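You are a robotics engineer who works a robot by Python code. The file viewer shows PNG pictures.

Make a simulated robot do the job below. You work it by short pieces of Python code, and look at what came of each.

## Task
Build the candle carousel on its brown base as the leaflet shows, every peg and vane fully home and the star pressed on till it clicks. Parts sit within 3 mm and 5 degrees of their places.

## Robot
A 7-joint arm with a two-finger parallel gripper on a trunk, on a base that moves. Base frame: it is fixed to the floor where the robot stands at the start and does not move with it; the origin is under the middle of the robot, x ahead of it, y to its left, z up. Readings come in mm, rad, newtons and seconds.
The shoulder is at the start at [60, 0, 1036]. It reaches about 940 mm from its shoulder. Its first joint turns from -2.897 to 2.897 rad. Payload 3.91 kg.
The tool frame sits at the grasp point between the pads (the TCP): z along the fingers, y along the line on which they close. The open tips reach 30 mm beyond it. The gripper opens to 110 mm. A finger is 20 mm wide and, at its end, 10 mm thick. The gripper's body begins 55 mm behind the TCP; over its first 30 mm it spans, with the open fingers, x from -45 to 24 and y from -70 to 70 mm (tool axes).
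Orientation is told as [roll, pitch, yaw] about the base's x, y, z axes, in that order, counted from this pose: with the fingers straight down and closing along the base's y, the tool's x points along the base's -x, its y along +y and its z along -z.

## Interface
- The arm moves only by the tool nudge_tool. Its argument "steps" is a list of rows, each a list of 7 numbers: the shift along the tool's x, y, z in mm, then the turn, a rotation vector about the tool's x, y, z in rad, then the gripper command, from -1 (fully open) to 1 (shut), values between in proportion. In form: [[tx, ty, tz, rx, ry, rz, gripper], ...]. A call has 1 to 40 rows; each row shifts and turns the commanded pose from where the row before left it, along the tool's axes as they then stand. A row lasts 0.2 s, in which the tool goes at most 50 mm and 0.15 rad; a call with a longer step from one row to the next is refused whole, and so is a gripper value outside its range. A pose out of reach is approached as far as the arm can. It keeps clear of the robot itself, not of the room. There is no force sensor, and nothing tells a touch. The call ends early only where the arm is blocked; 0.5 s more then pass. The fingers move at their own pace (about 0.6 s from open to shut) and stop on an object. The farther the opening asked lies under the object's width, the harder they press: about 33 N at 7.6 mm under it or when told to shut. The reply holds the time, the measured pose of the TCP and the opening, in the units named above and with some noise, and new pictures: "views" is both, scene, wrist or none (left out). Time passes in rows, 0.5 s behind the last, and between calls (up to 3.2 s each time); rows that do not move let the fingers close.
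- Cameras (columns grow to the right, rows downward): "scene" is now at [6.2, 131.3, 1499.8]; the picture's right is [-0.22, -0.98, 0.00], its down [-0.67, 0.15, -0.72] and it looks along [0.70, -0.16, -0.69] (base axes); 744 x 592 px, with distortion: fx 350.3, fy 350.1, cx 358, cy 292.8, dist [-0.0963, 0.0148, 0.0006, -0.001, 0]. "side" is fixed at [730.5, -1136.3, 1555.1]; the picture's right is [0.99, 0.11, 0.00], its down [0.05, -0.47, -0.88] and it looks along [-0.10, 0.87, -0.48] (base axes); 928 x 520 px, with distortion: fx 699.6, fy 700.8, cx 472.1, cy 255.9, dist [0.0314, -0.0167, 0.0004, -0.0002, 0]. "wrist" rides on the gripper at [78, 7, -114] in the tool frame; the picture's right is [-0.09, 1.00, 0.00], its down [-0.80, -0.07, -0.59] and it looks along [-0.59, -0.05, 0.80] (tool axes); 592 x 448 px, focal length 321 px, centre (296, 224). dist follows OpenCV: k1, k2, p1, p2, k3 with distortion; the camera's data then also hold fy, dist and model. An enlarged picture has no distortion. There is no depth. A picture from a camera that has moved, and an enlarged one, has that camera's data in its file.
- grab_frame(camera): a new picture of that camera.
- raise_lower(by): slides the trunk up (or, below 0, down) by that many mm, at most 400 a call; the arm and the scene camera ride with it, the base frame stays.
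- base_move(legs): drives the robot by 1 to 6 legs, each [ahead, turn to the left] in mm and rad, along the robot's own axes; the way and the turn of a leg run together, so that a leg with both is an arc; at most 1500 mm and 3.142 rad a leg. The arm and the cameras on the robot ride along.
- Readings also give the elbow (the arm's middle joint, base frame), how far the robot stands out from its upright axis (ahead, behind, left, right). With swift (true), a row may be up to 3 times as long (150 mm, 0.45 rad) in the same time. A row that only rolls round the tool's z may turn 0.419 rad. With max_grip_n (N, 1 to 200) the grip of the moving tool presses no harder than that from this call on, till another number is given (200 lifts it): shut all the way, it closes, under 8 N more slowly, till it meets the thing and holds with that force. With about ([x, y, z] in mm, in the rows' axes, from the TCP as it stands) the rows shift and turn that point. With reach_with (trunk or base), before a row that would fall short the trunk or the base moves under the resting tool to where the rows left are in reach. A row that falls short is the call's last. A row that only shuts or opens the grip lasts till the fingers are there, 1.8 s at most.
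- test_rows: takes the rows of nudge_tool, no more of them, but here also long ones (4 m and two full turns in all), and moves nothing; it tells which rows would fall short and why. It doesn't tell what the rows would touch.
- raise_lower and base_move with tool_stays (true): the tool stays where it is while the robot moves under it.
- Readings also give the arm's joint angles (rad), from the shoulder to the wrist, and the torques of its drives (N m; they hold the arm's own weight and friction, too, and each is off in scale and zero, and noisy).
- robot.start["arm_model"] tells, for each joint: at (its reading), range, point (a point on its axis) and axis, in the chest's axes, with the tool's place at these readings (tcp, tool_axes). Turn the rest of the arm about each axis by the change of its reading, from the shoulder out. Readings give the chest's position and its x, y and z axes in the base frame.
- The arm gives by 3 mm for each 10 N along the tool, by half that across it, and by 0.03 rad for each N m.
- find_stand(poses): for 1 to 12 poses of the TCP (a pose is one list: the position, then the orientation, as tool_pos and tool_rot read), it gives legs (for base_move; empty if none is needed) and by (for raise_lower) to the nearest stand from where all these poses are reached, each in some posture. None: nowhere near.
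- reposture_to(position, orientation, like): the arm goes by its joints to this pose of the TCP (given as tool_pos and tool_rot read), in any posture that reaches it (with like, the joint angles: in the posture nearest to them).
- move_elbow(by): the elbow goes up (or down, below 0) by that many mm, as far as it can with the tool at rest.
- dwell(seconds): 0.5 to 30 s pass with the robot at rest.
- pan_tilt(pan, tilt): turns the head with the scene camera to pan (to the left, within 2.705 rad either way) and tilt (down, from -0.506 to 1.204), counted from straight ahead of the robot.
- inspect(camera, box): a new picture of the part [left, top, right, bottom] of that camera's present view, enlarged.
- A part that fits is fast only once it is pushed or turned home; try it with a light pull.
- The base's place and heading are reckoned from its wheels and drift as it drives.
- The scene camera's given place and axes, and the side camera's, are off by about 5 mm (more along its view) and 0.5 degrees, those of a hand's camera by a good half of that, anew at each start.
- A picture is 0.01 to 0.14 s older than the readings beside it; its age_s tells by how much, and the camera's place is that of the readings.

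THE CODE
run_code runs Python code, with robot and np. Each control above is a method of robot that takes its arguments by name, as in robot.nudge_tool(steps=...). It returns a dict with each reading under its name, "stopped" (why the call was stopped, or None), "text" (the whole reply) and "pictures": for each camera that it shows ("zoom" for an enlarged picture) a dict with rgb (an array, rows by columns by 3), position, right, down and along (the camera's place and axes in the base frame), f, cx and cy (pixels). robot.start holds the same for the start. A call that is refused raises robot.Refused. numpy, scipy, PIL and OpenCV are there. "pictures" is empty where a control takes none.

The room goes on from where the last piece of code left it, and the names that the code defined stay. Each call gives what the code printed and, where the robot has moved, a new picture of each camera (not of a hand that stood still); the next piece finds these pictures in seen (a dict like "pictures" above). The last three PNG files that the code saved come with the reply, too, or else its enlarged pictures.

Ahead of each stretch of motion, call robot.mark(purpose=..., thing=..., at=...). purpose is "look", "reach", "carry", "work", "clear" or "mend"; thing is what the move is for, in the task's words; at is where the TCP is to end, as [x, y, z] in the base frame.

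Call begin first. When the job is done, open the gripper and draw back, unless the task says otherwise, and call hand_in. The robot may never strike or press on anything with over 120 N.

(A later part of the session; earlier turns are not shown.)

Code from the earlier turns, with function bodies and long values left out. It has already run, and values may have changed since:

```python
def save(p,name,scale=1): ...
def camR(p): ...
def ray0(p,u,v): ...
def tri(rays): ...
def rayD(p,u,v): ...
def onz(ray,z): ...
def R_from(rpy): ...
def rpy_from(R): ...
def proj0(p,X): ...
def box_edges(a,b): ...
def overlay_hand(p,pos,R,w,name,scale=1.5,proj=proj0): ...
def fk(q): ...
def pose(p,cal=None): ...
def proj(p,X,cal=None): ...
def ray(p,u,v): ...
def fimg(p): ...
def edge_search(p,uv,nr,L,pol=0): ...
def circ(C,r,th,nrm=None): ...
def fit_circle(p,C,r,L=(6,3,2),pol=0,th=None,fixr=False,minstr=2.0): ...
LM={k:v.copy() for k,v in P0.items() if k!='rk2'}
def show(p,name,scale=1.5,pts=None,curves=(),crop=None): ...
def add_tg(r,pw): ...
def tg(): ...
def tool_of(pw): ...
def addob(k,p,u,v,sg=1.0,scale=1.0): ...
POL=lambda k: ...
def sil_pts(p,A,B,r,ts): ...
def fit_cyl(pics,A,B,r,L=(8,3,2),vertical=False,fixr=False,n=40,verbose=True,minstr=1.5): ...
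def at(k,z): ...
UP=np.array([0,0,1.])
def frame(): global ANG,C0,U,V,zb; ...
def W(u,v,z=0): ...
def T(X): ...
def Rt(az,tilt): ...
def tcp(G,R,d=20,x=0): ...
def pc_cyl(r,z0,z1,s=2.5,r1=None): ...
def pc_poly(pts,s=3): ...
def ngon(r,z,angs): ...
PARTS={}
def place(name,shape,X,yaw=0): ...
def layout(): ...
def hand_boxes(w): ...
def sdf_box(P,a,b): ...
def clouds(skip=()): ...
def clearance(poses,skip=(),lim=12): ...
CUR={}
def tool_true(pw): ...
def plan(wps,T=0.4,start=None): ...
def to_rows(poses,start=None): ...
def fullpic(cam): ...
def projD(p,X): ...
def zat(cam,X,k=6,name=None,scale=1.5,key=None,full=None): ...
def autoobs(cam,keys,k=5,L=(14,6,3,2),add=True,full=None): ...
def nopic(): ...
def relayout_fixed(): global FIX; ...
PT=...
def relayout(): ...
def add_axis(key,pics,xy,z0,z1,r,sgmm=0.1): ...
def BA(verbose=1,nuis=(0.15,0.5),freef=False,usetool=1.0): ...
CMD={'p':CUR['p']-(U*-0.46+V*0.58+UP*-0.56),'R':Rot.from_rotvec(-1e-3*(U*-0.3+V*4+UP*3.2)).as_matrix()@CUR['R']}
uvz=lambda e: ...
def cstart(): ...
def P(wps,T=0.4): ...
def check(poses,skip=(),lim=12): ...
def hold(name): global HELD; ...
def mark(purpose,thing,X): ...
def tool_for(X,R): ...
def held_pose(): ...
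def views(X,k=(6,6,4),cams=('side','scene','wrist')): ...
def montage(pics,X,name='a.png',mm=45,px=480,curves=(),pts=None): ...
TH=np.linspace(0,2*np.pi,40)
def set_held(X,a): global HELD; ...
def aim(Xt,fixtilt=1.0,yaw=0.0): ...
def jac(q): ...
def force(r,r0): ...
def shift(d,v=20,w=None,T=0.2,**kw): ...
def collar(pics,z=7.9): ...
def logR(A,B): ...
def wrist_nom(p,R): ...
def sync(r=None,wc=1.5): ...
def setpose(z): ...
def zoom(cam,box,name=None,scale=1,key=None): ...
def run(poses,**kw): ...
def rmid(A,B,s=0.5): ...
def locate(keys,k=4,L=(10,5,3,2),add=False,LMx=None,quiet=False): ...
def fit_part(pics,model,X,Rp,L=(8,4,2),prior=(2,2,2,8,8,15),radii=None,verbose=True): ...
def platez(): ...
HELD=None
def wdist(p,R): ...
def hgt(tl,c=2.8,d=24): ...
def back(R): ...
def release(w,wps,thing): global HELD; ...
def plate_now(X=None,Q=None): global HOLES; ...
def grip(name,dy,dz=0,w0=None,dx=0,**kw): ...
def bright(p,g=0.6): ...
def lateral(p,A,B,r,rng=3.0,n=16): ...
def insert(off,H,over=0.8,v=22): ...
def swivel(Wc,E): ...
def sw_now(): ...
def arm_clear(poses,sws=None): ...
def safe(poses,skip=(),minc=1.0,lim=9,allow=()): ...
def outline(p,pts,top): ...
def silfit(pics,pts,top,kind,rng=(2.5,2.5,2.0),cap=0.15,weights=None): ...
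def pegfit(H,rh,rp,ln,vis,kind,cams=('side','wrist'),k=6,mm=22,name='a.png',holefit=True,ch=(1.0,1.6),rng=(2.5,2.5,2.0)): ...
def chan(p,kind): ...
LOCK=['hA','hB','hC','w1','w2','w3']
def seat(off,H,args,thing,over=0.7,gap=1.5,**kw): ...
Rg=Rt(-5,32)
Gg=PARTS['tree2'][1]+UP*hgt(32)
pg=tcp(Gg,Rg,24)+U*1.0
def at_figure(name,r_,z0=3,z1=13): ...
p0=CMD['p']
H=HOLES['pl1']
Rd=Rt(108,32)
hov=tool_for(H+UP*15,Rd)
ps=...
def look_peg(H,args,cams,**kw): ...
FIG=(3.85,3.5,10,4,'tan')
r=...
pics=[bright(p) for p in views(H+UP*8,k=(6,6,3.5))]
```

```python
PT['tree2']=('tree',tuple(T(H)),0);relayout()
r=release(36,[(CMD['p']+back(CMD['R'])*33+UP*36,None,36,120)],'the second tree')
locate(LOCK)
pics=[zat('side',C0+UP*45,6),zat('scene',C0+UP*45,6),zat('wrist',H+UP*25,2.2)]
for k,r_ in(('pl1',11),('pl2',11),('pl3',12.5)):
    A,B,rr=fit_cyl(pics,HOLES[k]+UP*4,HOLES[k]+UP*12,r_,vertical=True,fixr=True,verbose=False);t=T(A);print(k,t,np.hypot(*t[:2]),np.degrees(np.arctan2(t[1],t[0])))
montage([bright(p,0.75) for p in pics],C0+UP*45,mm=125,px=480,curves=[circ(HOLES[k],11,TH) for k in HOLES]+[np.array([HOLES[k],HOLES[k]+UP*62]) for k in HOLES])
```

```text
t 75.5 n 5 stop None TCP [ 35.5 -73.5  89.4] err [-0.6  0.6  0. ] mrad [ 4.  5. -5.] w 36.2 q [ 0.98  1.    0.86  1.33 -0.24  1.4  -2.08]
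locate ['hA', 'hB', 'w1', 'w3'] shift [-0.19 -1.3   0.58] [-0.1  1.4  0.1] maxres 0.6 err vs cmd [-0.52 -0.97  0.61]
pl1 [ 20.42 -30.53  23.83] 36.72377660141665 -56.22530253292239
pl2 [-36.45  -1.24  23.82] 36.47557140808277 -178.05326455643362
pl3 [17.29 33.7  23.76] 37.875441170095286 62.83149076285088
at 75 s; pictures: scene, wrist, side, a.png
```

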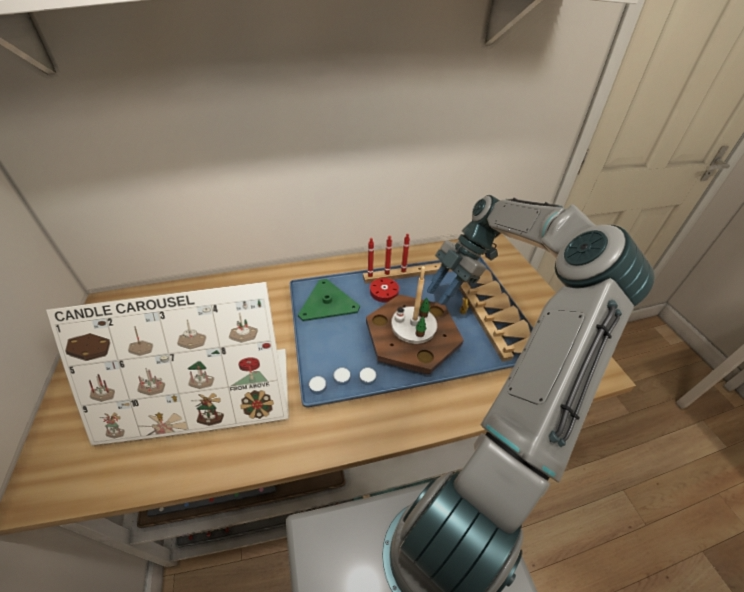

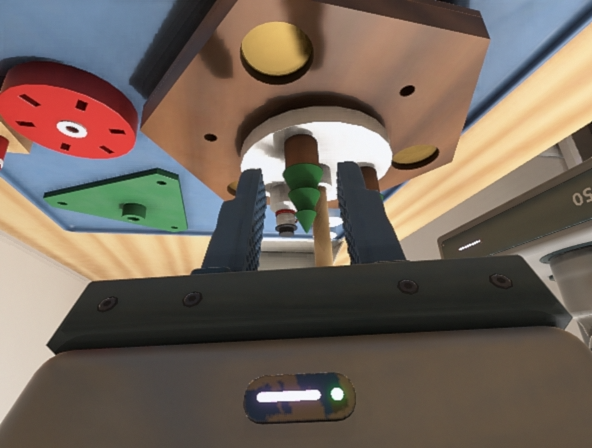

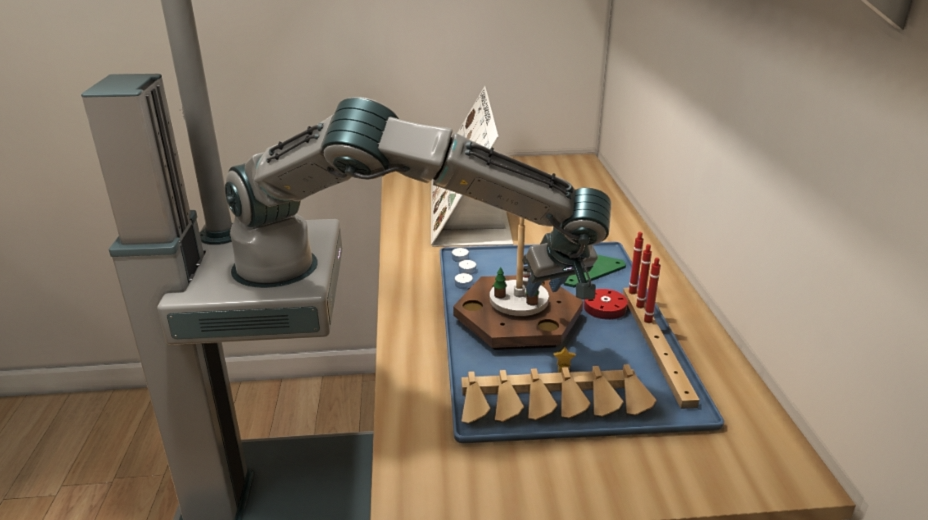

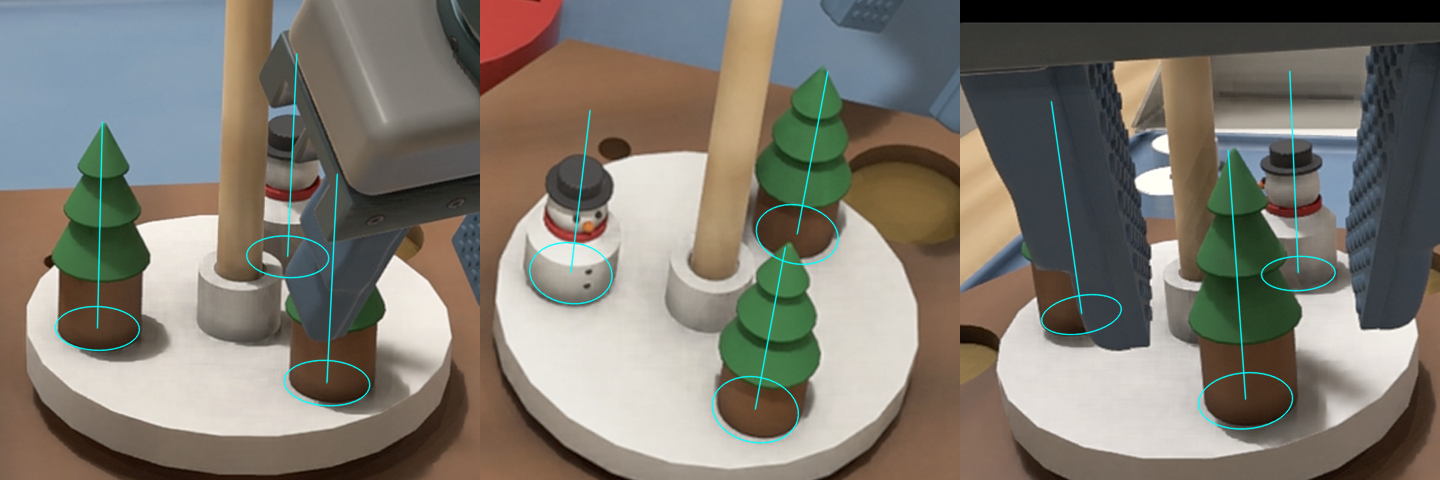

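```python
for n,k in(('tree2',(20.4,-30.5)),('tree1',(-36.5,-1.2)),('snow',(17.2,33.4))): PT[n]=(PT[n][0],k+(20,),0)
relayout()
def post_grasp(name,az):
    R=Rt(az,35);return tcp(PARTS[name][1]+UP*62,R,20)+U*1.0,R
def at_post(name):
    Xp=PARTS[name][1];p=zat('wrist',Xp+UP*45,2.6)
    A,B,rr=fit_cyl([p],Xp+UP*28,Xp+UP*62,7.85,fixr=True,L=(16,5,2));t=(B-CUR['p'])@CUR['R'];print('in tool',(A-CUR['p'])@CUR['R'],t,'swivel',round(sw_now()));return t
pg,Rg=post_grasp('post3',35)
ps=P([(W(110,-110,100),Rt(75,33),32,200),(pg+back(Rg)*42+UP*16,Rg,30,200),(pg+back(Rg)*18+UP*5,Rg,30,130),(pg,Rg,30,70)])
POST=(4.67,4.4,14,5,'red')
if safe(ps,lim=16):
    mark('reach','the first red post (step 5)',pg);r=run(ps);t=at_post('post3')
    if abs(t[1])<3:
        r=grip('post3',t[1]);print(HELD[1])
        p0=CMD['p'];Rc=CMD['R'];H=LM['hA'];Rd=Rt(108,35);hov=tool_for(H+UP*20,Rd)
        ps=P([(p0+UP*23,None,None,45),(p0+UP*58+back(Rc)*22,Rt(42,35),None,130),(hov+U*30-V*30+UP*16,Rt(95,35),None,200),(hov+UP*8+U*2,Rd,None,110),(hov,Rd,None,40)])
        if 13<r['gripper_width']<17 and safe(ps,allow=('rack/held',),lim=16):
            mark('carry','the first red post into the far hole of the base',tool_for(H,Rd));r=run(ps)
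            LOCK=['hB','hC','w1','w2','w3','rfB','hub']
            off=look_peg(H,POST,('side','scene','wrist'))
```

```text
clear {'post3/tip': (6.1, 11), 'post3/fing': (6.1, 13), 'post2/tip': (15.3, 13)} arm (92.5, 13, -9) sw -39 | every row is in reach
t 78.6 n 14 stop None TCP [230.3 -55.4  60.1] err [-0.5 -0.1  0.9] mrad [ 4.  7. -3.] w 30.9 q [ 0.68  1.04  0.58  1.15  0.04  0.7  -1.06]
  cyl [946.58  -6.13 851.51] [946.63  -6.05 885.51] d=15.70 [('wrist', 0.0, 0.06, 80)]
in tool [20.35 -0.07 47.78] [ 0.87  0.17 19.92] swivel -29
t 79.6 n 2 stop None TCP [230.2 -55.3  59.8] err [-0.6 -0.2  0.2] mrad [ 1. -2. -3.] w 14.8 q [ 0.69  1.04  0.59  1.16  0.04  0.69 -1.07]
[36.31  0.   70.64]
clear {'rack/held': (1.7, 0), 'plate/held': (14.6, 15)} arm (87.5, 0, 1) sw -29 | every row is in reach
t 83.1 n 16 stop None TCP [80.8 -9.8 98.8] err [-1.   0.7  0.2] mrad [3. 2. 1.] w 14.8 q [ 0.83  1.03  0.85  1.23 -0.17  1.42 -2.  ]
locate ['rfB', 'hub'] shift [-0.19 -1.41 -0.18] [-0.4  0.4  0.6] maxres 0.9 err vs cmd [-0.71 -1.01 -0.06]
  wrist hole shift [-0.04  0.1   0.  ] 0.98
  silfit scores [('side', 0.91, 0.92), ('scene', 0.77, 0.82), ('wrist', 0.88, 0.88)] sd [0.09 0.17 0.18]
  peg tip uvz [-1.01 -0.78  6.64] hand says [-0.88 -0.85  5.97]
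at 83 s; pictures: scene, wrist, side, a.png, b.png
```

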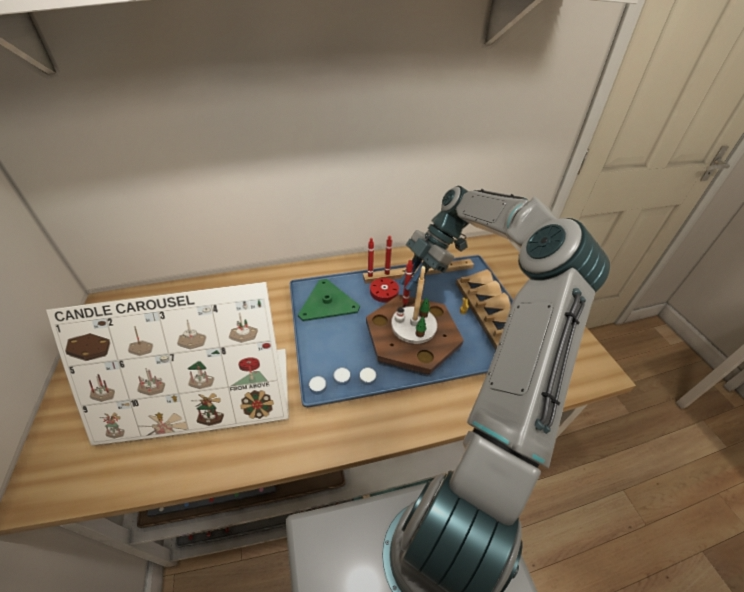

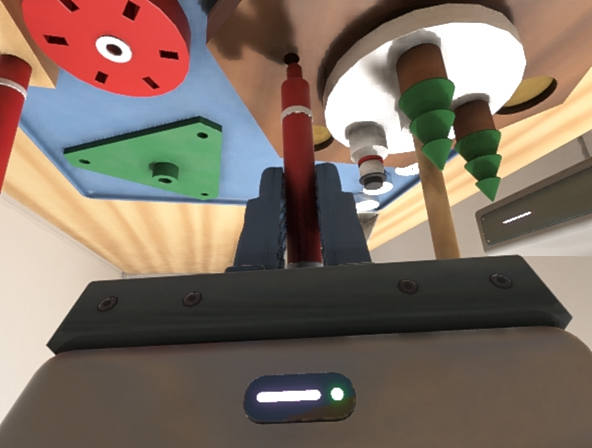

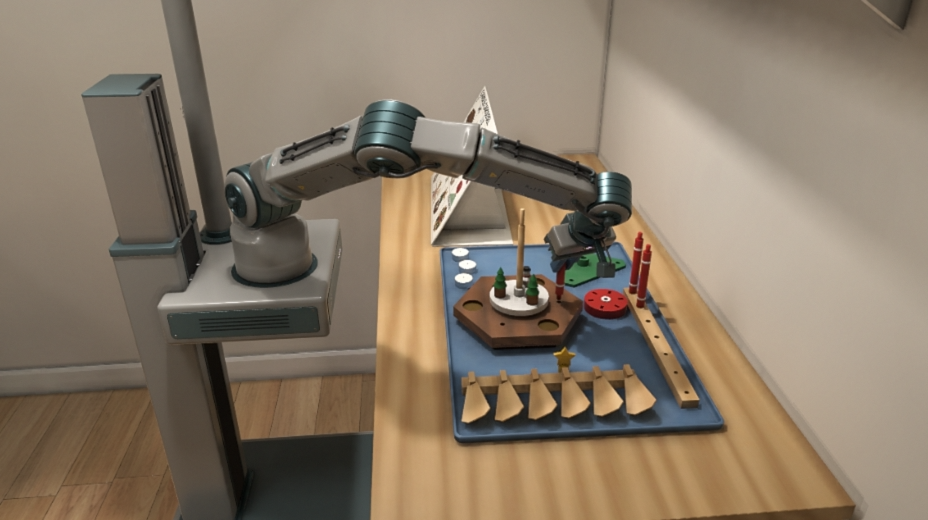

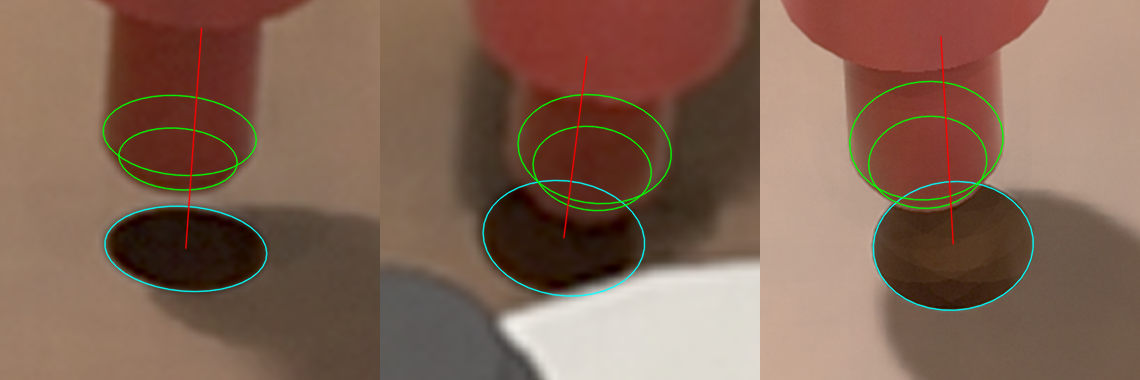

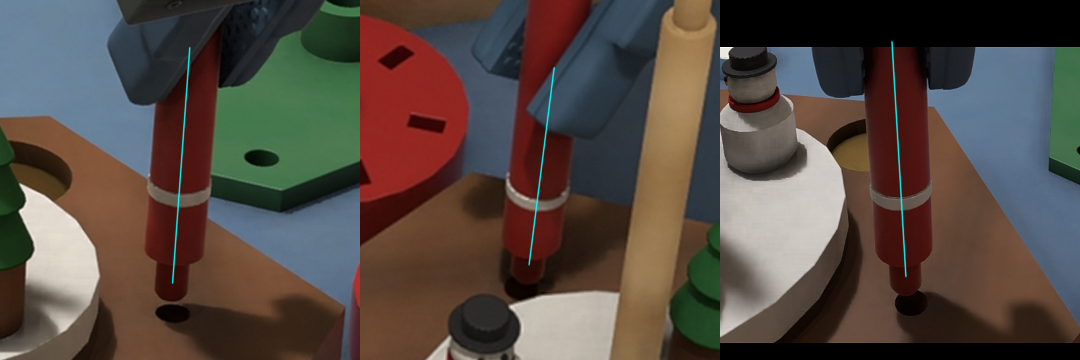

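```python
off,ok=seat(U*-0.9+V*-0.8,H,POST,'the first red post: push its peg home',over=1.5,cams=('side','scene','wrist'))
def post_check(name,H,fn='b.png'):
    pics=[zat('side',H+UP*65,5),zat('scene',H+UP*65,6),zat('wrist',H+UP*30,2.5)]
    A,B,rr=fit_cyl(pics,H+UP*25,H+UP*90,7.85,fixr=True,verbose=False);print(name,'low',uvz(A-H),'high',uvz(B-H))
    montage([bright(p,0.75) for p in views(H+UP*8,k=(6,6,4))],H+UP*8,fn,mm=40,px=300,curves=[circ(H,7.85,TH)])
if ok and abs(held_pose()[0][2]-H[2])<1.3:
    PT['post3']=('post',tuple(T(H)),0);relayout()
    r=release(30,[(CMD['p']+back(CMD['R'])*38+UP*14,None,30,120)],'the first red post');locate(LOCK)
    post_check('post3',H)
```

```text
t 84.2 n 3 stop None TCP [81.5 -9.1 93. ] err [-1.3  0.7 -1.1] mrad [3. 2. 1.] w 14.8 q [ 0.83  1.04  0.84  1.23 -0.17  1.41 -2.01]
locate ['rfB', 'hub'] shift [-0.1  -1.08  0.22] [0.1 0.3 0.7] maxres 1.0 err vs cmd [-0.77 -0.73 -0.38]
  wrist hole shift [0.29 0.05 0.  ] 0.92
  silfit scores [('side', 0.79, 0.85), ('scene', 0.86, 0.88), ('wrist', 0.79, 0.81)] sd [0.1 0.2 0.2]
  peg tip uvz [-0.58  0.99  0.79] hand says [-0.18  0.36  1.18]
NOT INSERTED
at 84 s; pictures: scene, wrist, side, a.png
```

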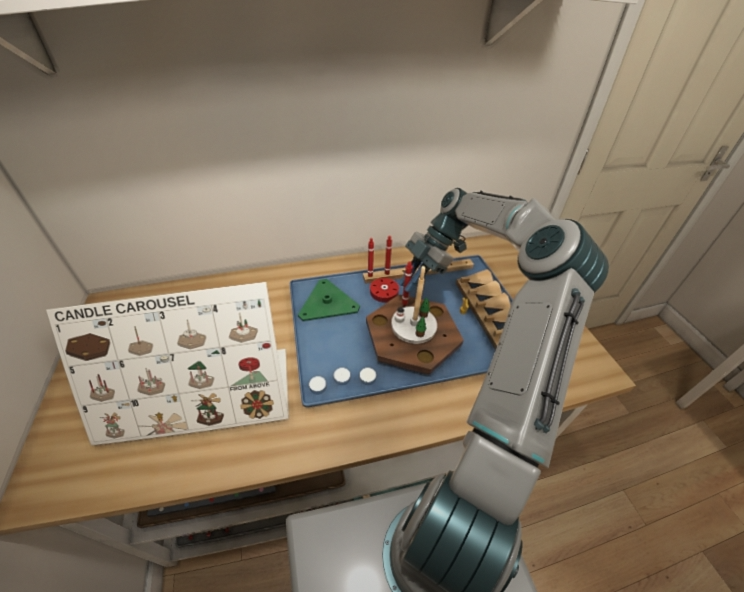

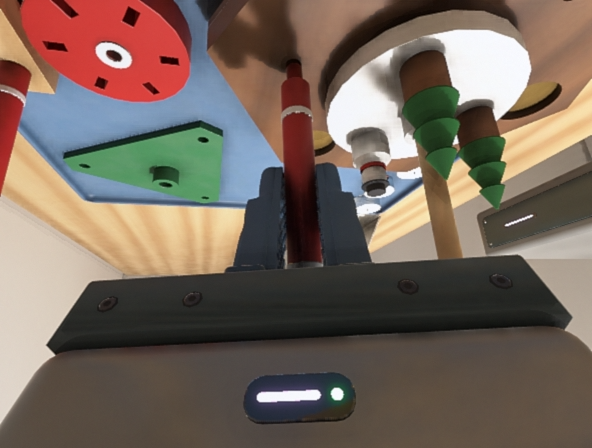

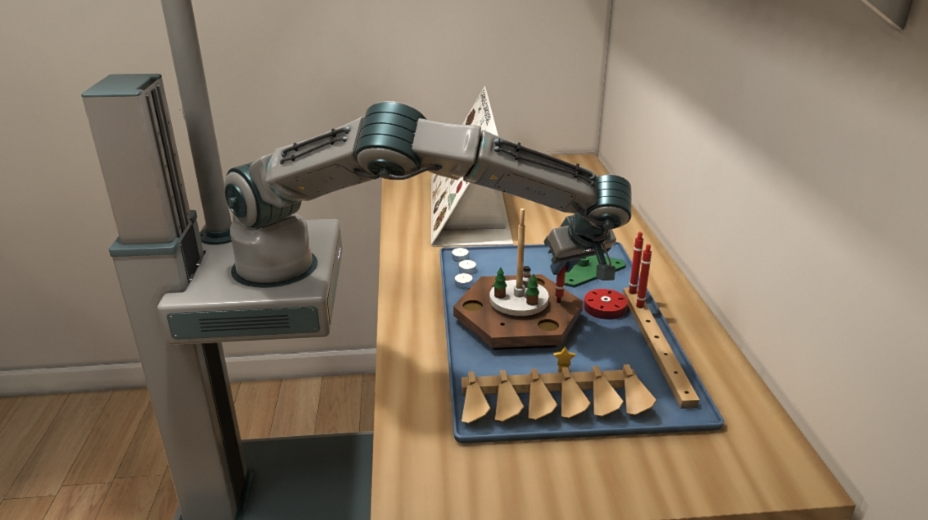

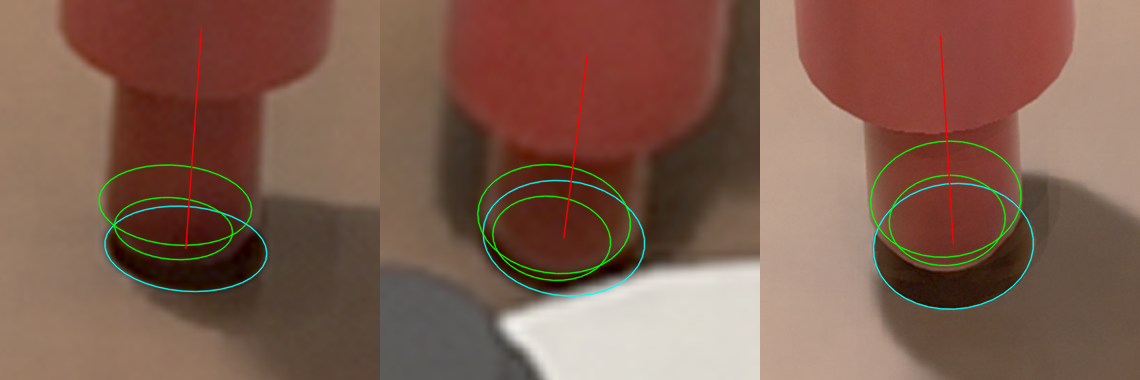

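```python
for ch in[(1.0,1.6),(1.5,2.0),(1.5,3.0)]: pegfit(H,*POST,cams=('side','scene','wrist'),ch=ch,rng=(1.5,1.5,1.2),name='c.png')
mark('work','the first red post: push its peg home',tool_for(H,CMD['R']));insert(U*-0.3+V*0.3,H,1.5)
if abs(held_pose()[0][2]-H[2])<1.5:
    PT['post3']=('post',tuple(T(H)),0);relayout()
    r=release(30,[(CMD['p']+back(CMD['R'])*38+UP*14,None,30,120)],'the first red post');locate(LOCK)
    post_check('post3',H)
```

```text
wrist hole shift [0.29 0.06 0.  ] 0.94
  silfit scores [('side', 0.8, 0.87), ('scene', 0.85, 0.89), ('wrist', 0.79, 0.8)] sd [0.12 0.26 0.26]
  peg tip uvz [-0.56  0.96  0.81] hand says [-0.18  0.36  1.18]
  wrist hole shift [0.29 0.05 0.  ] 0.9
  silfit scores [('side', 0.78, 0.85), ('scene', 0.86, 0.89), ('wrist', 0.78, 0.79)] sd [0.12 0.29 0.29]
  peg tip uvz [-0.55  0.9   0.34] hand says [-0.18  0.36  1.18]
  wrist hole shift [0.29 0.05 0.  ] 0.92
  silfit scores [('side', 0.82, 0.87), ('scene', 0.84, 0.87), ('wrist', 0.71, 0.74)] sd [0.13 0.37 0.34]
  peg tip uvz [-0.43  1.    0.3 ] hand says [-0.18  0.36  1.18]
t 85.6 n 6 stop None TCP [82.2 -9.2 77.6] err [-0.6  1.   1.3] mrad [3. 3. 1.] w 14.8 q [ 0.83  1.07  0.85  1.23 -0.2   1.39 -2.  ]
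  F [-0.9  0.3 -3.6] origin above seat -0.4
t 87.4 n 5 stop None TCP [ 93.7 -45.6  90.4] err [-1.   0.5 -1. ] mrad [3. 2. 1.] w 30.0 q [ 0.82  1.11  0.84  1.07 -0.21  1.51 -2.04]
locate ['hB', 'rfB', 'hub'] shift [ 0.02 -0.84  0.17] [ 0.2 -0.2  0.6] maxres 0.3 err vs cmd [-0.5  -0.56 -0.34]
post3 low [ 0.34  0.32 25.  ] high [ 0.06  0.42 90.  ]
at 87 s; pictures: scene, wrist, side, c.png, b.png
```

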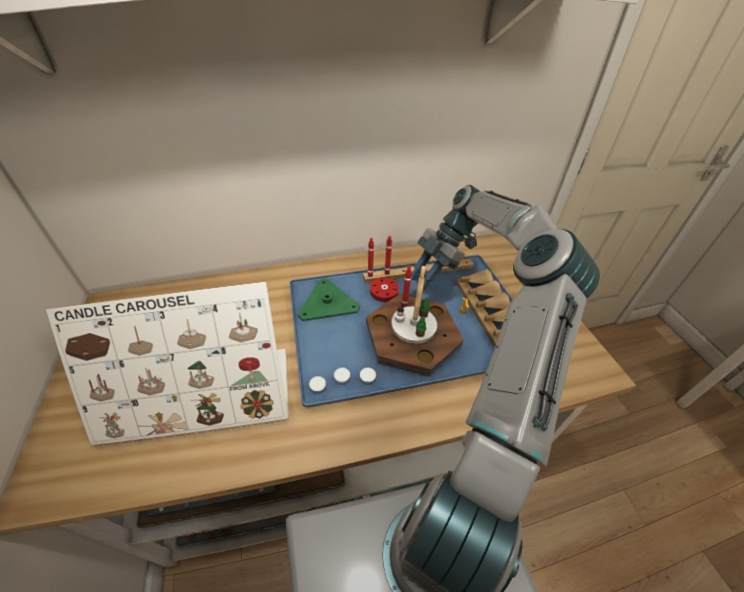

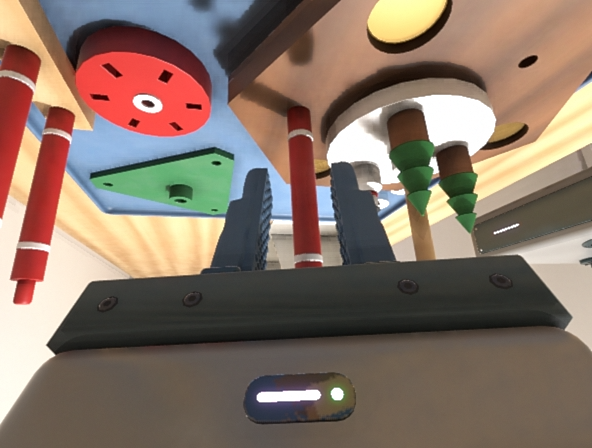

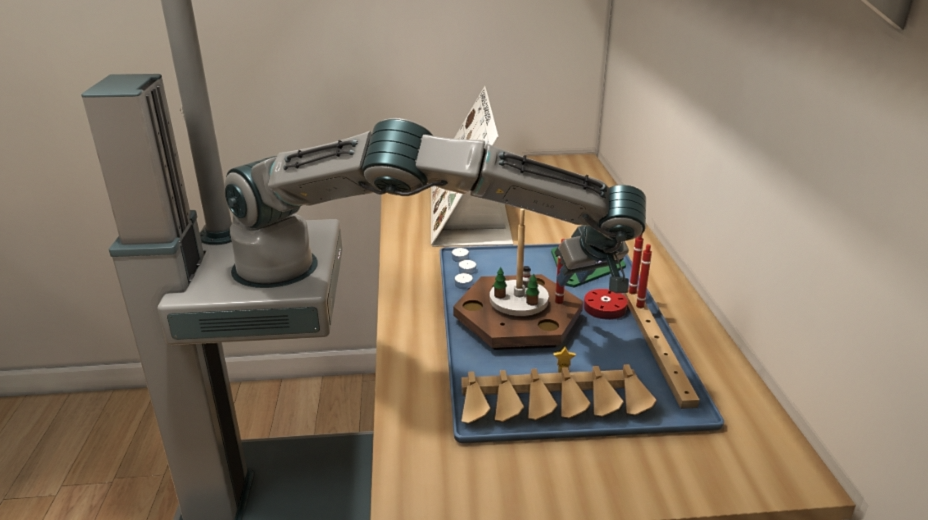

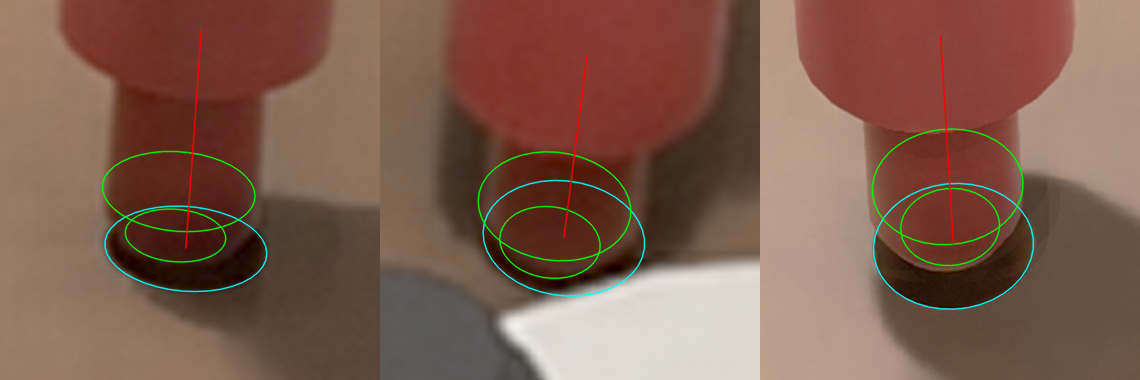

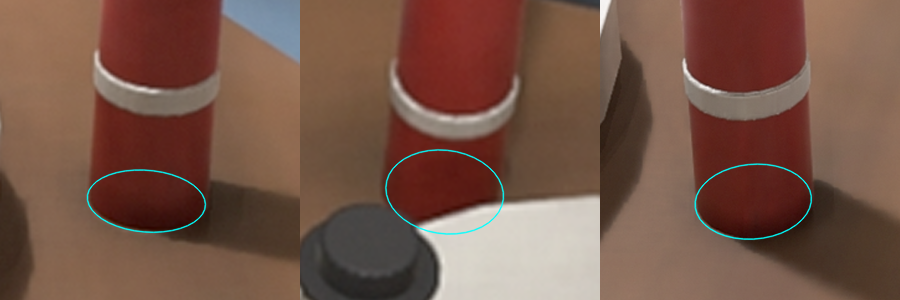

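```python
def postfit(H,cams=('side','scene','wrist'),name='a.png'):
    locate(LOCK,quiet=True);X,Rp=held_pose();a=Rp[:,2]
    pics=[p for p in(zat(c,X+a*14,k) for c,k in zip(cams,[6 if c!='wrist' else 3.4 for c in cams])) if p is not None]
    for p in pics:
        if p['cam']=='wrist':
            o=pose(p)[0]-H;a0=np.arctan2(o[1],o[0]);f=fit_circle(bright(p),H,4.67,L=(8,4,2),pol=1,th=np.linspace(a0-1.6,a0+1.6,50),fixr=True,minstr=0.6)
            if f and f['inl']>0.55 and np.linalg.norm(f['C']-H)<1.2: d=f['uv']-proj(p,H)[0];p['cx']+=d[0];p['cy']+=d[1]
    A,B,rr=fit_cyl([bright(p) for p in pics],X+a*2,X+a*42,7.85,fixr=True,L=(10,4,2),minstr=1.0)
    a2=(B-A)/np.linalg.norm(B-A);a2=(a2+a)/2;M=(A+B)/2;tip=M-a2*(22+13.5);CUR['tip']=tip;off=tip-H
    print('  tip uvz',uvz(off),'hand says',uvz(X-a*13.5-H),'axis',uvz(a2)[:2]*1e3)
    montage([bright(p) for p in pics],H+UP*6,name,mm=26,px=340,curves=[circ(H,4.67,TH),(circ(tip+a2*2.5,4.4,TH),(0,255,0)),(np.array([H,H+UP*15]),(255,0,0))])
    return off*[1,1,0]
def seat_post(name,H,thing,cams=('side','scene','wrist')):
    off=postfit(H,cams,'c.png')
    if np.linalg.norm(off)>3: return False
    run(P([(CMD['p']-off*0.9-UP*(CUR['tip'][2]-H[2]-1.6),None,None,14)],T=0.2));off=postfit(H,cams)
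    if np.linalg.norm(off)>1.1: print('NOT INSERTED');return False
    mark('work',thing+': push its peg home',tool_for(H,CMD['R']));insert(off*0.7,H,1.5)
    if abs(held_pose()[0][2]-H[2])>1.5: print('NOT HOME');return False
    PT[name]=('post',tuple(T(H)),0);relayout()
    release(30,[(CMD['p']+back(CMD['R'])*38+UP*14,None,30,120)],thing);locate(LOCK,quiet=True);post_check(name,H);return True
pg,Rg=post_grasp('post2',35)
ps=P([(W(150,-55,88),Rt(70,35),30,200),(pg+back(Rg)*42+UP*12,Rg,30,200),(pg+back(Rg)*18+UP*4,Rg,30,130),(pg,Rg,30,70)])
if safe(ps,lim=16):
    mark('reach','the second red post (step 5)',pg);r=run(ps);t=at_post('post2')
    if abs(t[1])<3:
        r=grip('post2',t[1]);print(HELD[1])
        p0=CMD['p'];Rc=CMD['R'];H=LM['hB'];Rd=Rt(20,35);hov=tool_for(H+UP*20,Rd)
        ps=P([(p0+UP*23,None,None,45),(p0+UP*62+back(Rc)*30,None,None,130),(tool_for(W(105,-95,48),Rc),Rt(32,35),None,220),(hov+U*25-V*25+UP*16,Rd,None,220),(hov+UP*8-V*2,Rd,None,110),(hov,Rd,None,40)])
        if 13<r['gripper_width']<17 and safe(ps,allow=('rack/held',),lim=20):
            mark('carry','the second red post into the near right hole of the base',tool_for(H,Rd));r=run(ps)
            LOCK=['hC','w1','w2','w3','rfB','hub'];postfit(H)
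```

```text
clear {'post2/tip': (6.1, 11), 'post2/fing': (6.1, 13), 'post1/tip': (15.3, 13)} arm (70.8, 13, -11) sw -41 | every row is in reach
t 90.4 n 14 stop None TCP [230.2  -3.   59.2] err [-0.6  0.8 -0.8] mrad [7. 8. 3.] w 30.0 q [ 0.62  1.    0.56  1.24  0.06  0.62 -1.01]
  cyl [936.29  45.05 851.51] [936.47  45.2  885.51] d=15.70 [('wrist', 0.01, 0.06, 80)]
in tool [20.47 -0.04 46.61] [ 0.83  0.22 18.85] swivel -26
t 91.2 n 2 stop None TCP [230.   -2.7  60. ] err [-0.9  0.9  0.5] mrad [ 2. -0.  1.] w 14.8 q [ 0.62  0.99  0.57  1.25  0.06  0.61 -1.02]
[36.23  0.   70.24]
clear {'hub/held': (17.5, 0), 'tray/held': (19.3, 0), 'rack/held': (2.2, 0), 'plate/held': (15.1, 14)} arm (68.7, 0, 3) sw -27 | every row is in reach
t 94.5 n 15 stop None TCP [-49.7 -70.5  98.2] err [-1.4  1.1 -0.2] mrad [-0. -0.  0.] w 14.8 q [ 1.43  0.52  0.94  2.22  0.34  0.24 -1.3 ]
  cyl [676.23 -74.44 864.69] [676.31 -74.51 904.69] d=15.70 [('side', 0.08, 0.52, 71), ('scene', 0.69, 0.74, 59), ('wrist', -0.19, 0.39, 73)]
  tip uvz [-0.54  0.72  6.97] hand says [-0.89  0.92  6.97] axis [ 1.06 -0.22]
at 95 s; pictures: scene, wrist, side, a.png
```

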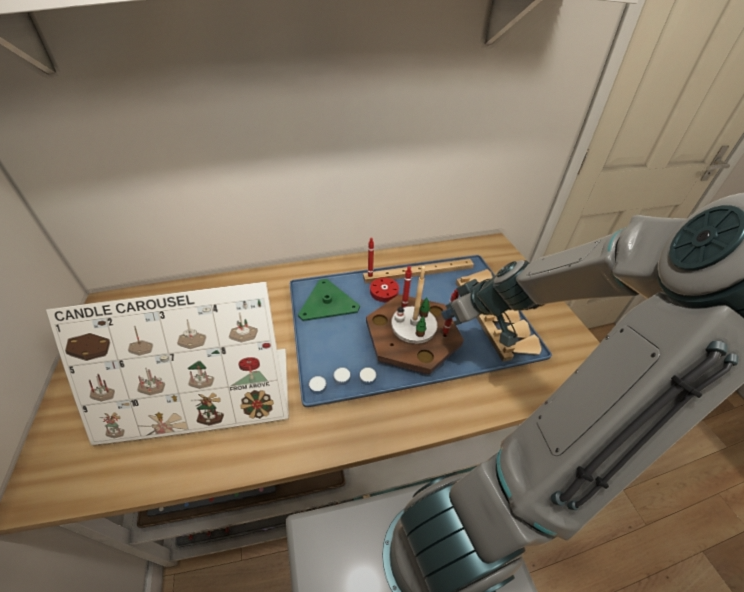

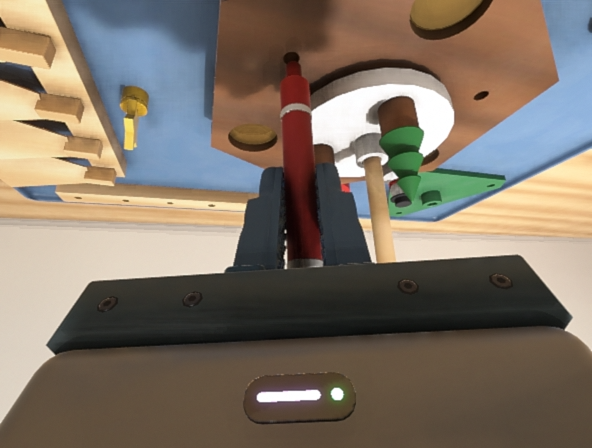

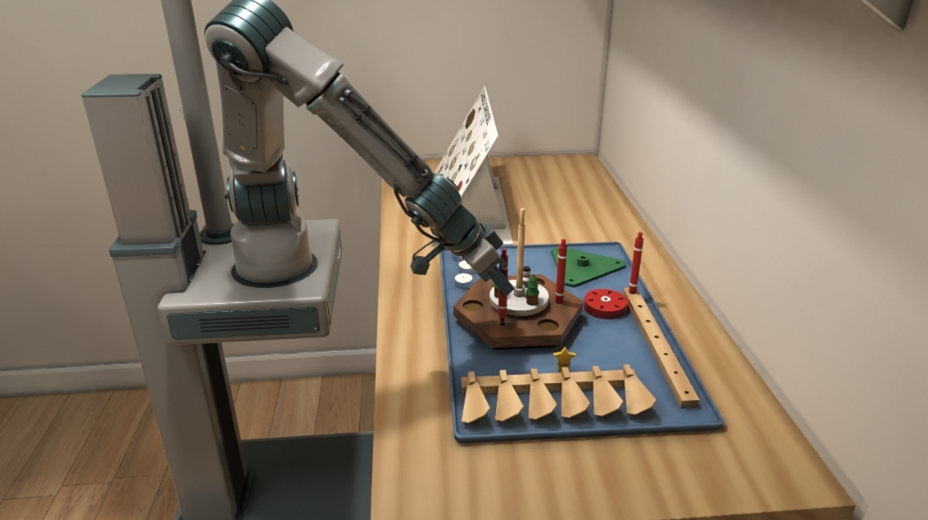

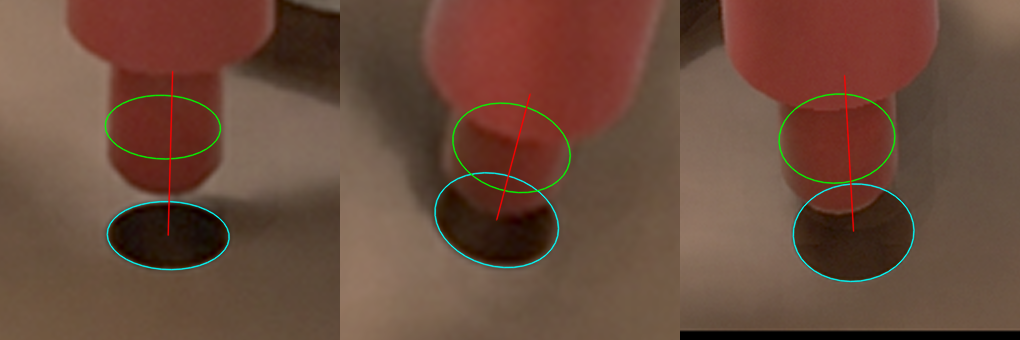

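```python
import inspect as _i
_pf=postfit
def postfit(H,cams=('side','scene','wrist'),name='a.png'):
    off=_pf(H,cams,name);CUR['tip']=CUR['tip']-UP*1.2;return off
ok=seat_post('post2',H,'the second red post');print(ok)
```

```text
cyl [676.19 -74.46 864.73] [676.42 -74.44 904.73] d=15.70 [('side', 0.14, 0.6, 70), ('scene', 0.62, 0.74, 60), ('wrist', -0.28, 0.39, 73)]
  tip uvz [-0.57  0.71  7.  ] hand says [-0.92  0.9   7.  ] axis [3.11 0.67]
t 95.6 n 3 stop None TCP [-50.6 -70.6  93.7] err [-2.2  1.2 -0.4] mrad [-0.  0.  1.] w 14.8 q [ 1.42  0.54  0.93  2.22  0.34  0.23 -1.3 ]
  cyl [676.71 -75.82 859.66] [676.82 -75.77 899.66] d=15.70 [('side', 0.11, 0.41, 68), ('scene', 0.44, 0.65, 60), ('wrist', 0.01, 0.42, 68)]
  tip uvz [-0.32 -0.72  1.94] hand says [-0.81 -0.43  1.94] axis [1.72 1.4 ]
t 97.0 n 6 stop None TCP [-48.7 -71.2  78. ] err [-0.9  0.1  1.5] mrad [0. 2. 2.] w 14.8 q [ 1.4   0.57  0.9   2.22  0.32  0.2  -1.31]
  F [ 1.6 -0.9 -7.5] origin above seat -0.4
t 98.8 n 5 stop None TCP [-84.  -84.3  91.3] err [-0.2 -0.1  0.3] mrad [0. 2. 1.] w 29.7 q [ 1.58  0.54  1.    2.28  0.32  0.24 -1.36]
post2 low [ 0.03 -0.2  25.  ] high [ 0.07 -0.05 90.  ]
True
at 99 s; pictures: scene, wrist, side, c.png, a.png, b.png
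```

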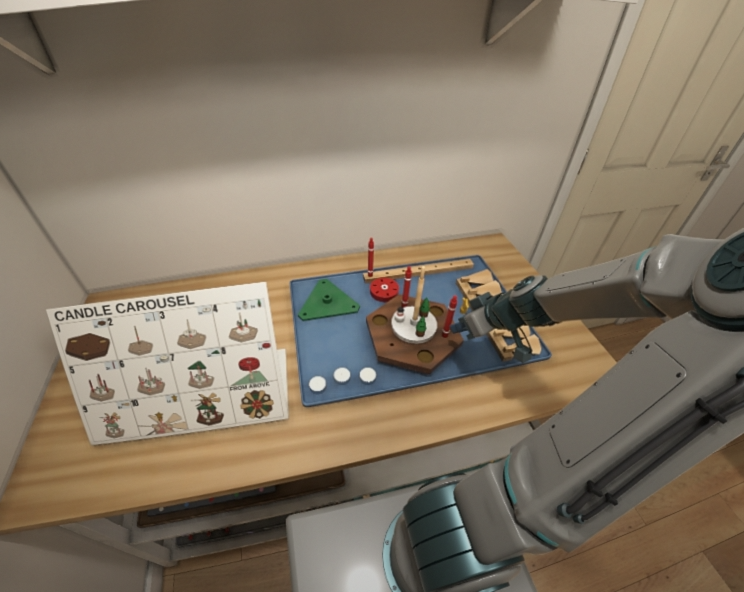

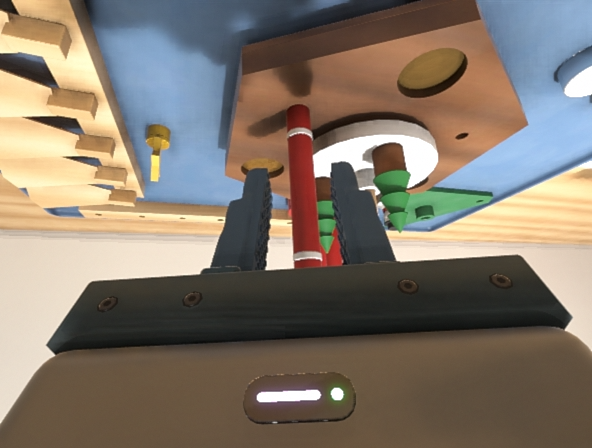

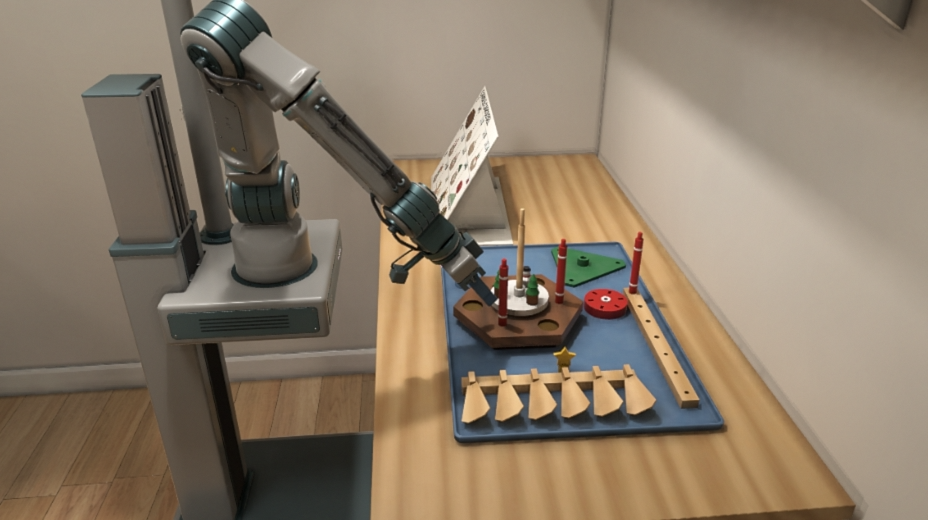

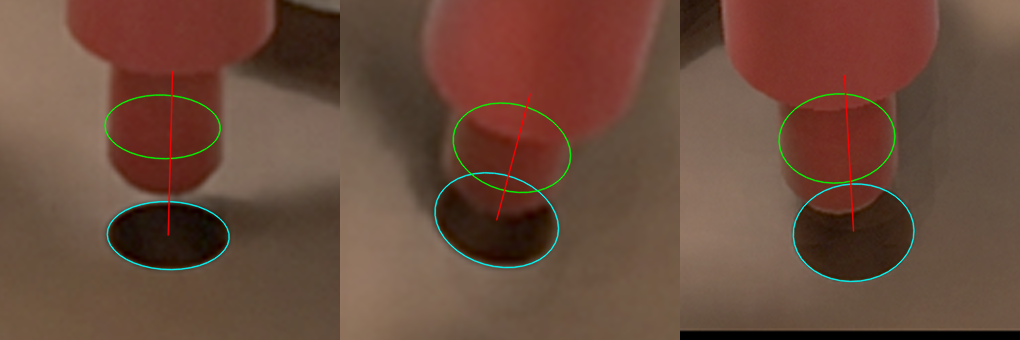

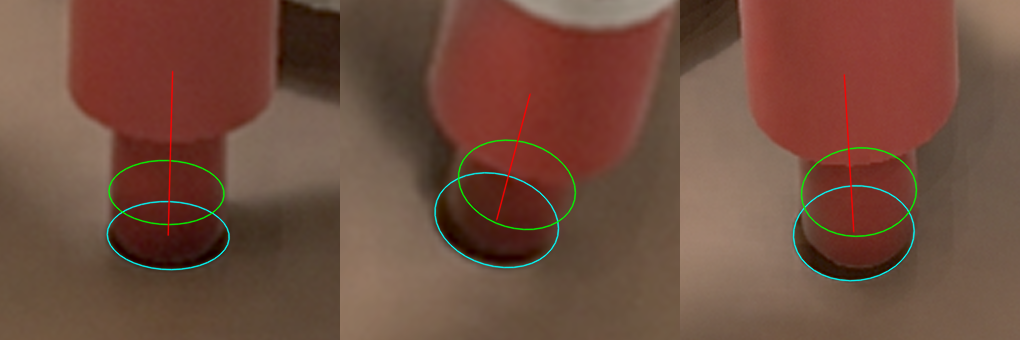

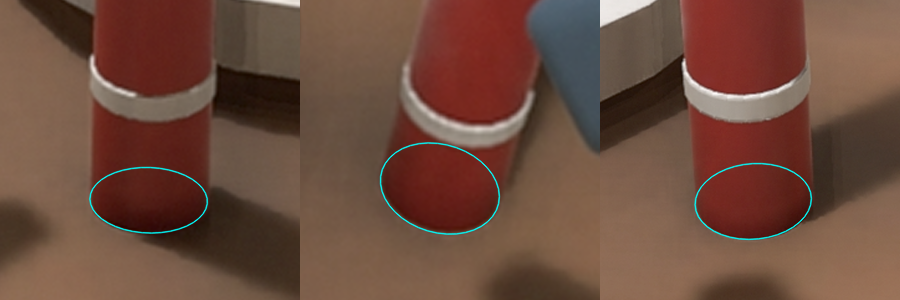

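```python
pg,Rg=post_grasp('post1',-15)
ps=P([(W(-95,-55,170),Rt(12,35),30,200),(W(-60,45,205),Rt(0,35),30,220),(W(70,90,170),Rt(-12,35),30,220),(pg+back(Rg)*42+UP*18,Rg,30,220),(pg+back(Rg)*18+UP*5,Rg,30,130),(pg,Rg,30,70)])
if safe(ps,lim=25,minc=5):
    mark('reach','the third red post (step 5)',pg);r=run(ps);t=at_post('post1')
    if abs(t[1])<3:
        r=grip('post1',t[1]);print(HELD[1])
        p0=CMD['p'];Rc=CMD['R'];H=LM['hC'];Rd=Rt(-10,35);hov=tool_for(H+UP*20,Rd)
        ps=P([(p0+UP*23,None,None,45),(p0+UP*62+back(Rc)*30+V*10,None,None,130),(tool_for(W(90,115,46),Rc),Rc,None,220),(hov+U*25+V*28+UP*16,Rd,None,220),(hov+UP*8+V*2,Rd,None,110),(hov,Rd,None,40)])
        if 13<r['gripper_width']<17 and safe(ps,allow=('rack/held',),lim=20):
            mark('carry','the third red post into the near left hole of the base',tool_for(H,Rd));r=run(ps)
            LOCK=['w1','w2','w3','rfB','rfC','hub'];postfit(H)
```

```text
clear {'post2/tip': (15.8, 1), 'shaft/tip': (24.9, 5), 'post1/tip': (6.5, 15), 'post1/fing': (6.5, 15), 'post1/body': (18.3, 15), 'post1/box': (15.9, 15)} arm (35.9, 15, -56) sw -26 | every row is in reach
t 102.5 n 16 stop None TCP [225.7  58.5  58.8] err [-3.2  0.4 -0.9] mrad [-0.  9.  3.] w 29.7 q [ 2.62 -1.08  2.13  1.49  1.38  0.61 -0.69]
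  cyl [925.45  96.22 851.51] [925.56  96.23 885.51] d=15.70 [('wrist', 0.0, 0.06, 80)]
in tool [18.58 -0.09 47.29] [-0.78 -0.15 19.34] swivel 48
t 103.2 n 2 stop None TCP [228.   57.4  58. ] err [-1.  -0.5 -1.7] mrad [-2. -2.  5.] w 14.8 q [ 2.62 -1.07  2.13  1.49  1.39  0.6  -0.7 ]
[34.12  0.   70.25]
clear {'rack/held': (3.3, 0), 'plate/held': (14.4, 14)} arm (35.9, 0, 77) sw 47 | every row is in reach
t 106.7 n 15 stop None TCP [-51.3  69.9  97.4] err [-0.3  0.4  0.5] mrad [ 4.  5. -5.] w 14.8 q [ 2.14 -0.53  1.86  2.46  1.9   0.46 -1.67]
  cyl [651.27  57.79 865.09] [651.46  57.78 905.08] d=15.70 [('side', 0.15, 0.19, 68), ('scene', 0.2, 0.69, 54), ('wrist', -0.01, 0.38, 66)]
  tip uvz [-0.9   0.4   7.36] hand says [-0.05  0.69  7.36] axis [ 5.03 -3.51]
at 107 s; pictures: scene, wrist, side, a.png
```

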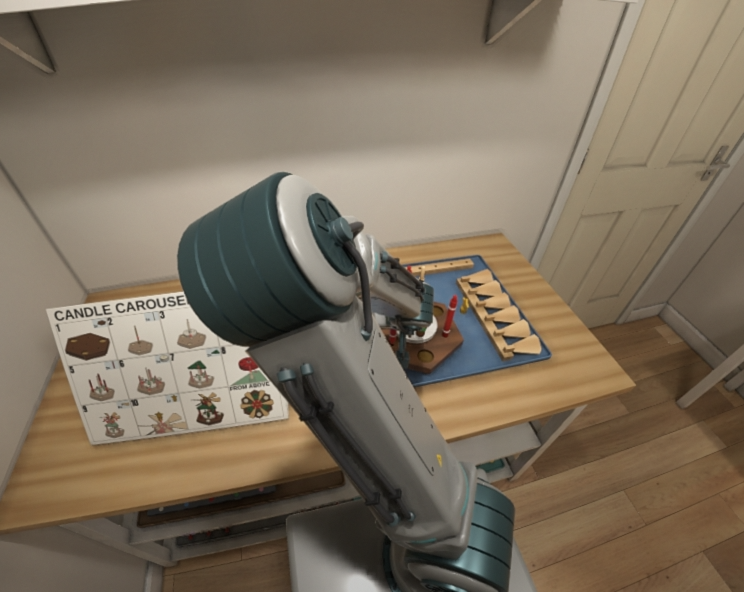

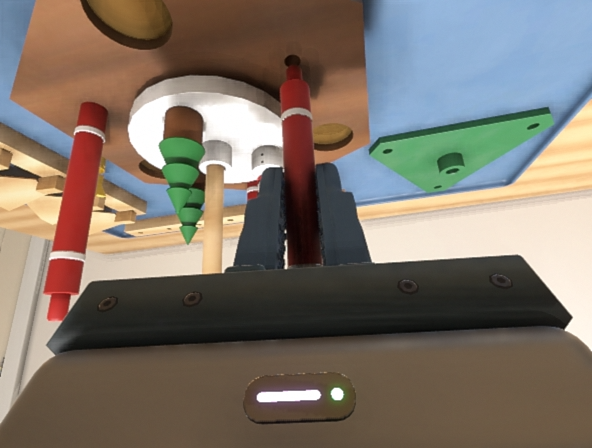

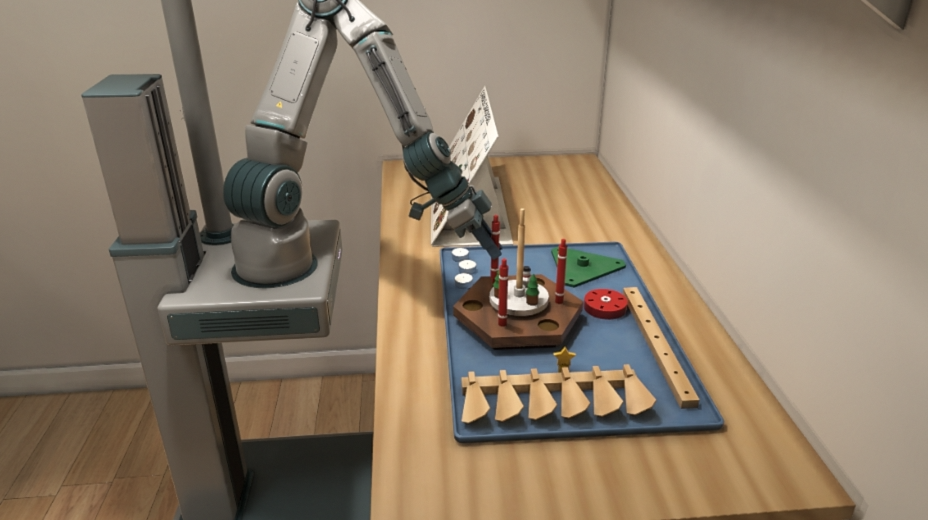

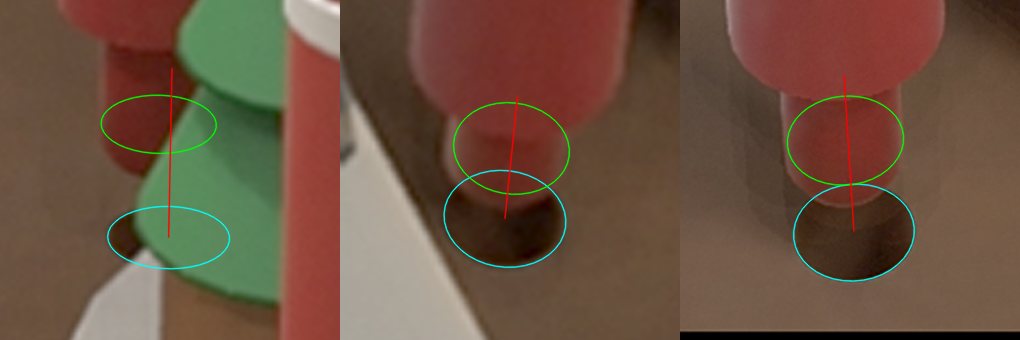

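```python
ok=seat_post('post1',H,'the third red post');print(ok)
import os
for f in('c.png',):
    pass
```

```text
cyl [651.28  57.78 865.07] [651.45  57.79 905.07] d=15.70 [('side', 0.13, 0.19, 70), ('scene', 0.24, 0.69, 53), ('wrist', -0.01, 0.42, 65)]
  tip uvz [-0.9   0.39  7.35] hand says [-0.    0.71  7.35] axis [ 4.92 -3.16]
t 107.4 n 3 stop None TCP [-50.5  69.6  92.8] err [-0.3  0.6  0.4] mrad [ 5.  5. -4.] w 14.8 q [ 2.15 -0.54  1.87  2.46  1.94  0.47 -1.69]
  cyl [651.54  58.33 860.36] [651.73  58.34 900.35] d=15.70 [('side', 0.14, 0.25, 60), ('scene', 0.12, 0.74, 49), ('wrist', 0.1, 0.36, 63)]
  tip uvz [-0.54  0.9   2.63] hand says [0.47 1.09 2.63] axis [ 5.23 -3.68]
t 108.9 n 6 stop None TCP [-50.3  69.   75.7] err [-0.7  0.6  1.4] mrad [ 6.  1. -4.] w 14.8 q [ 2.19 -0.63  1.9   2.47  2.02  0.56 -1.74]
  F [-4.2 -0.6 -3. ] origin above seat -1.5
t 110.4 n 5 stop None TCP [-82.2  74.8  87.6] err [ 5.2 -0.5 -1.3] mrad [-2.  3. -3.] w 30.0 q [ 2.06 -0.55  1.8   2.56  2.05  0.51 -1.8 ]
post1 low [ 0.1 -0.4 25. ] high [-0.   -0.24 90.  ]
True
at 110 s; pictures: scene, wrist, side, c.png, a.png, b.png
```

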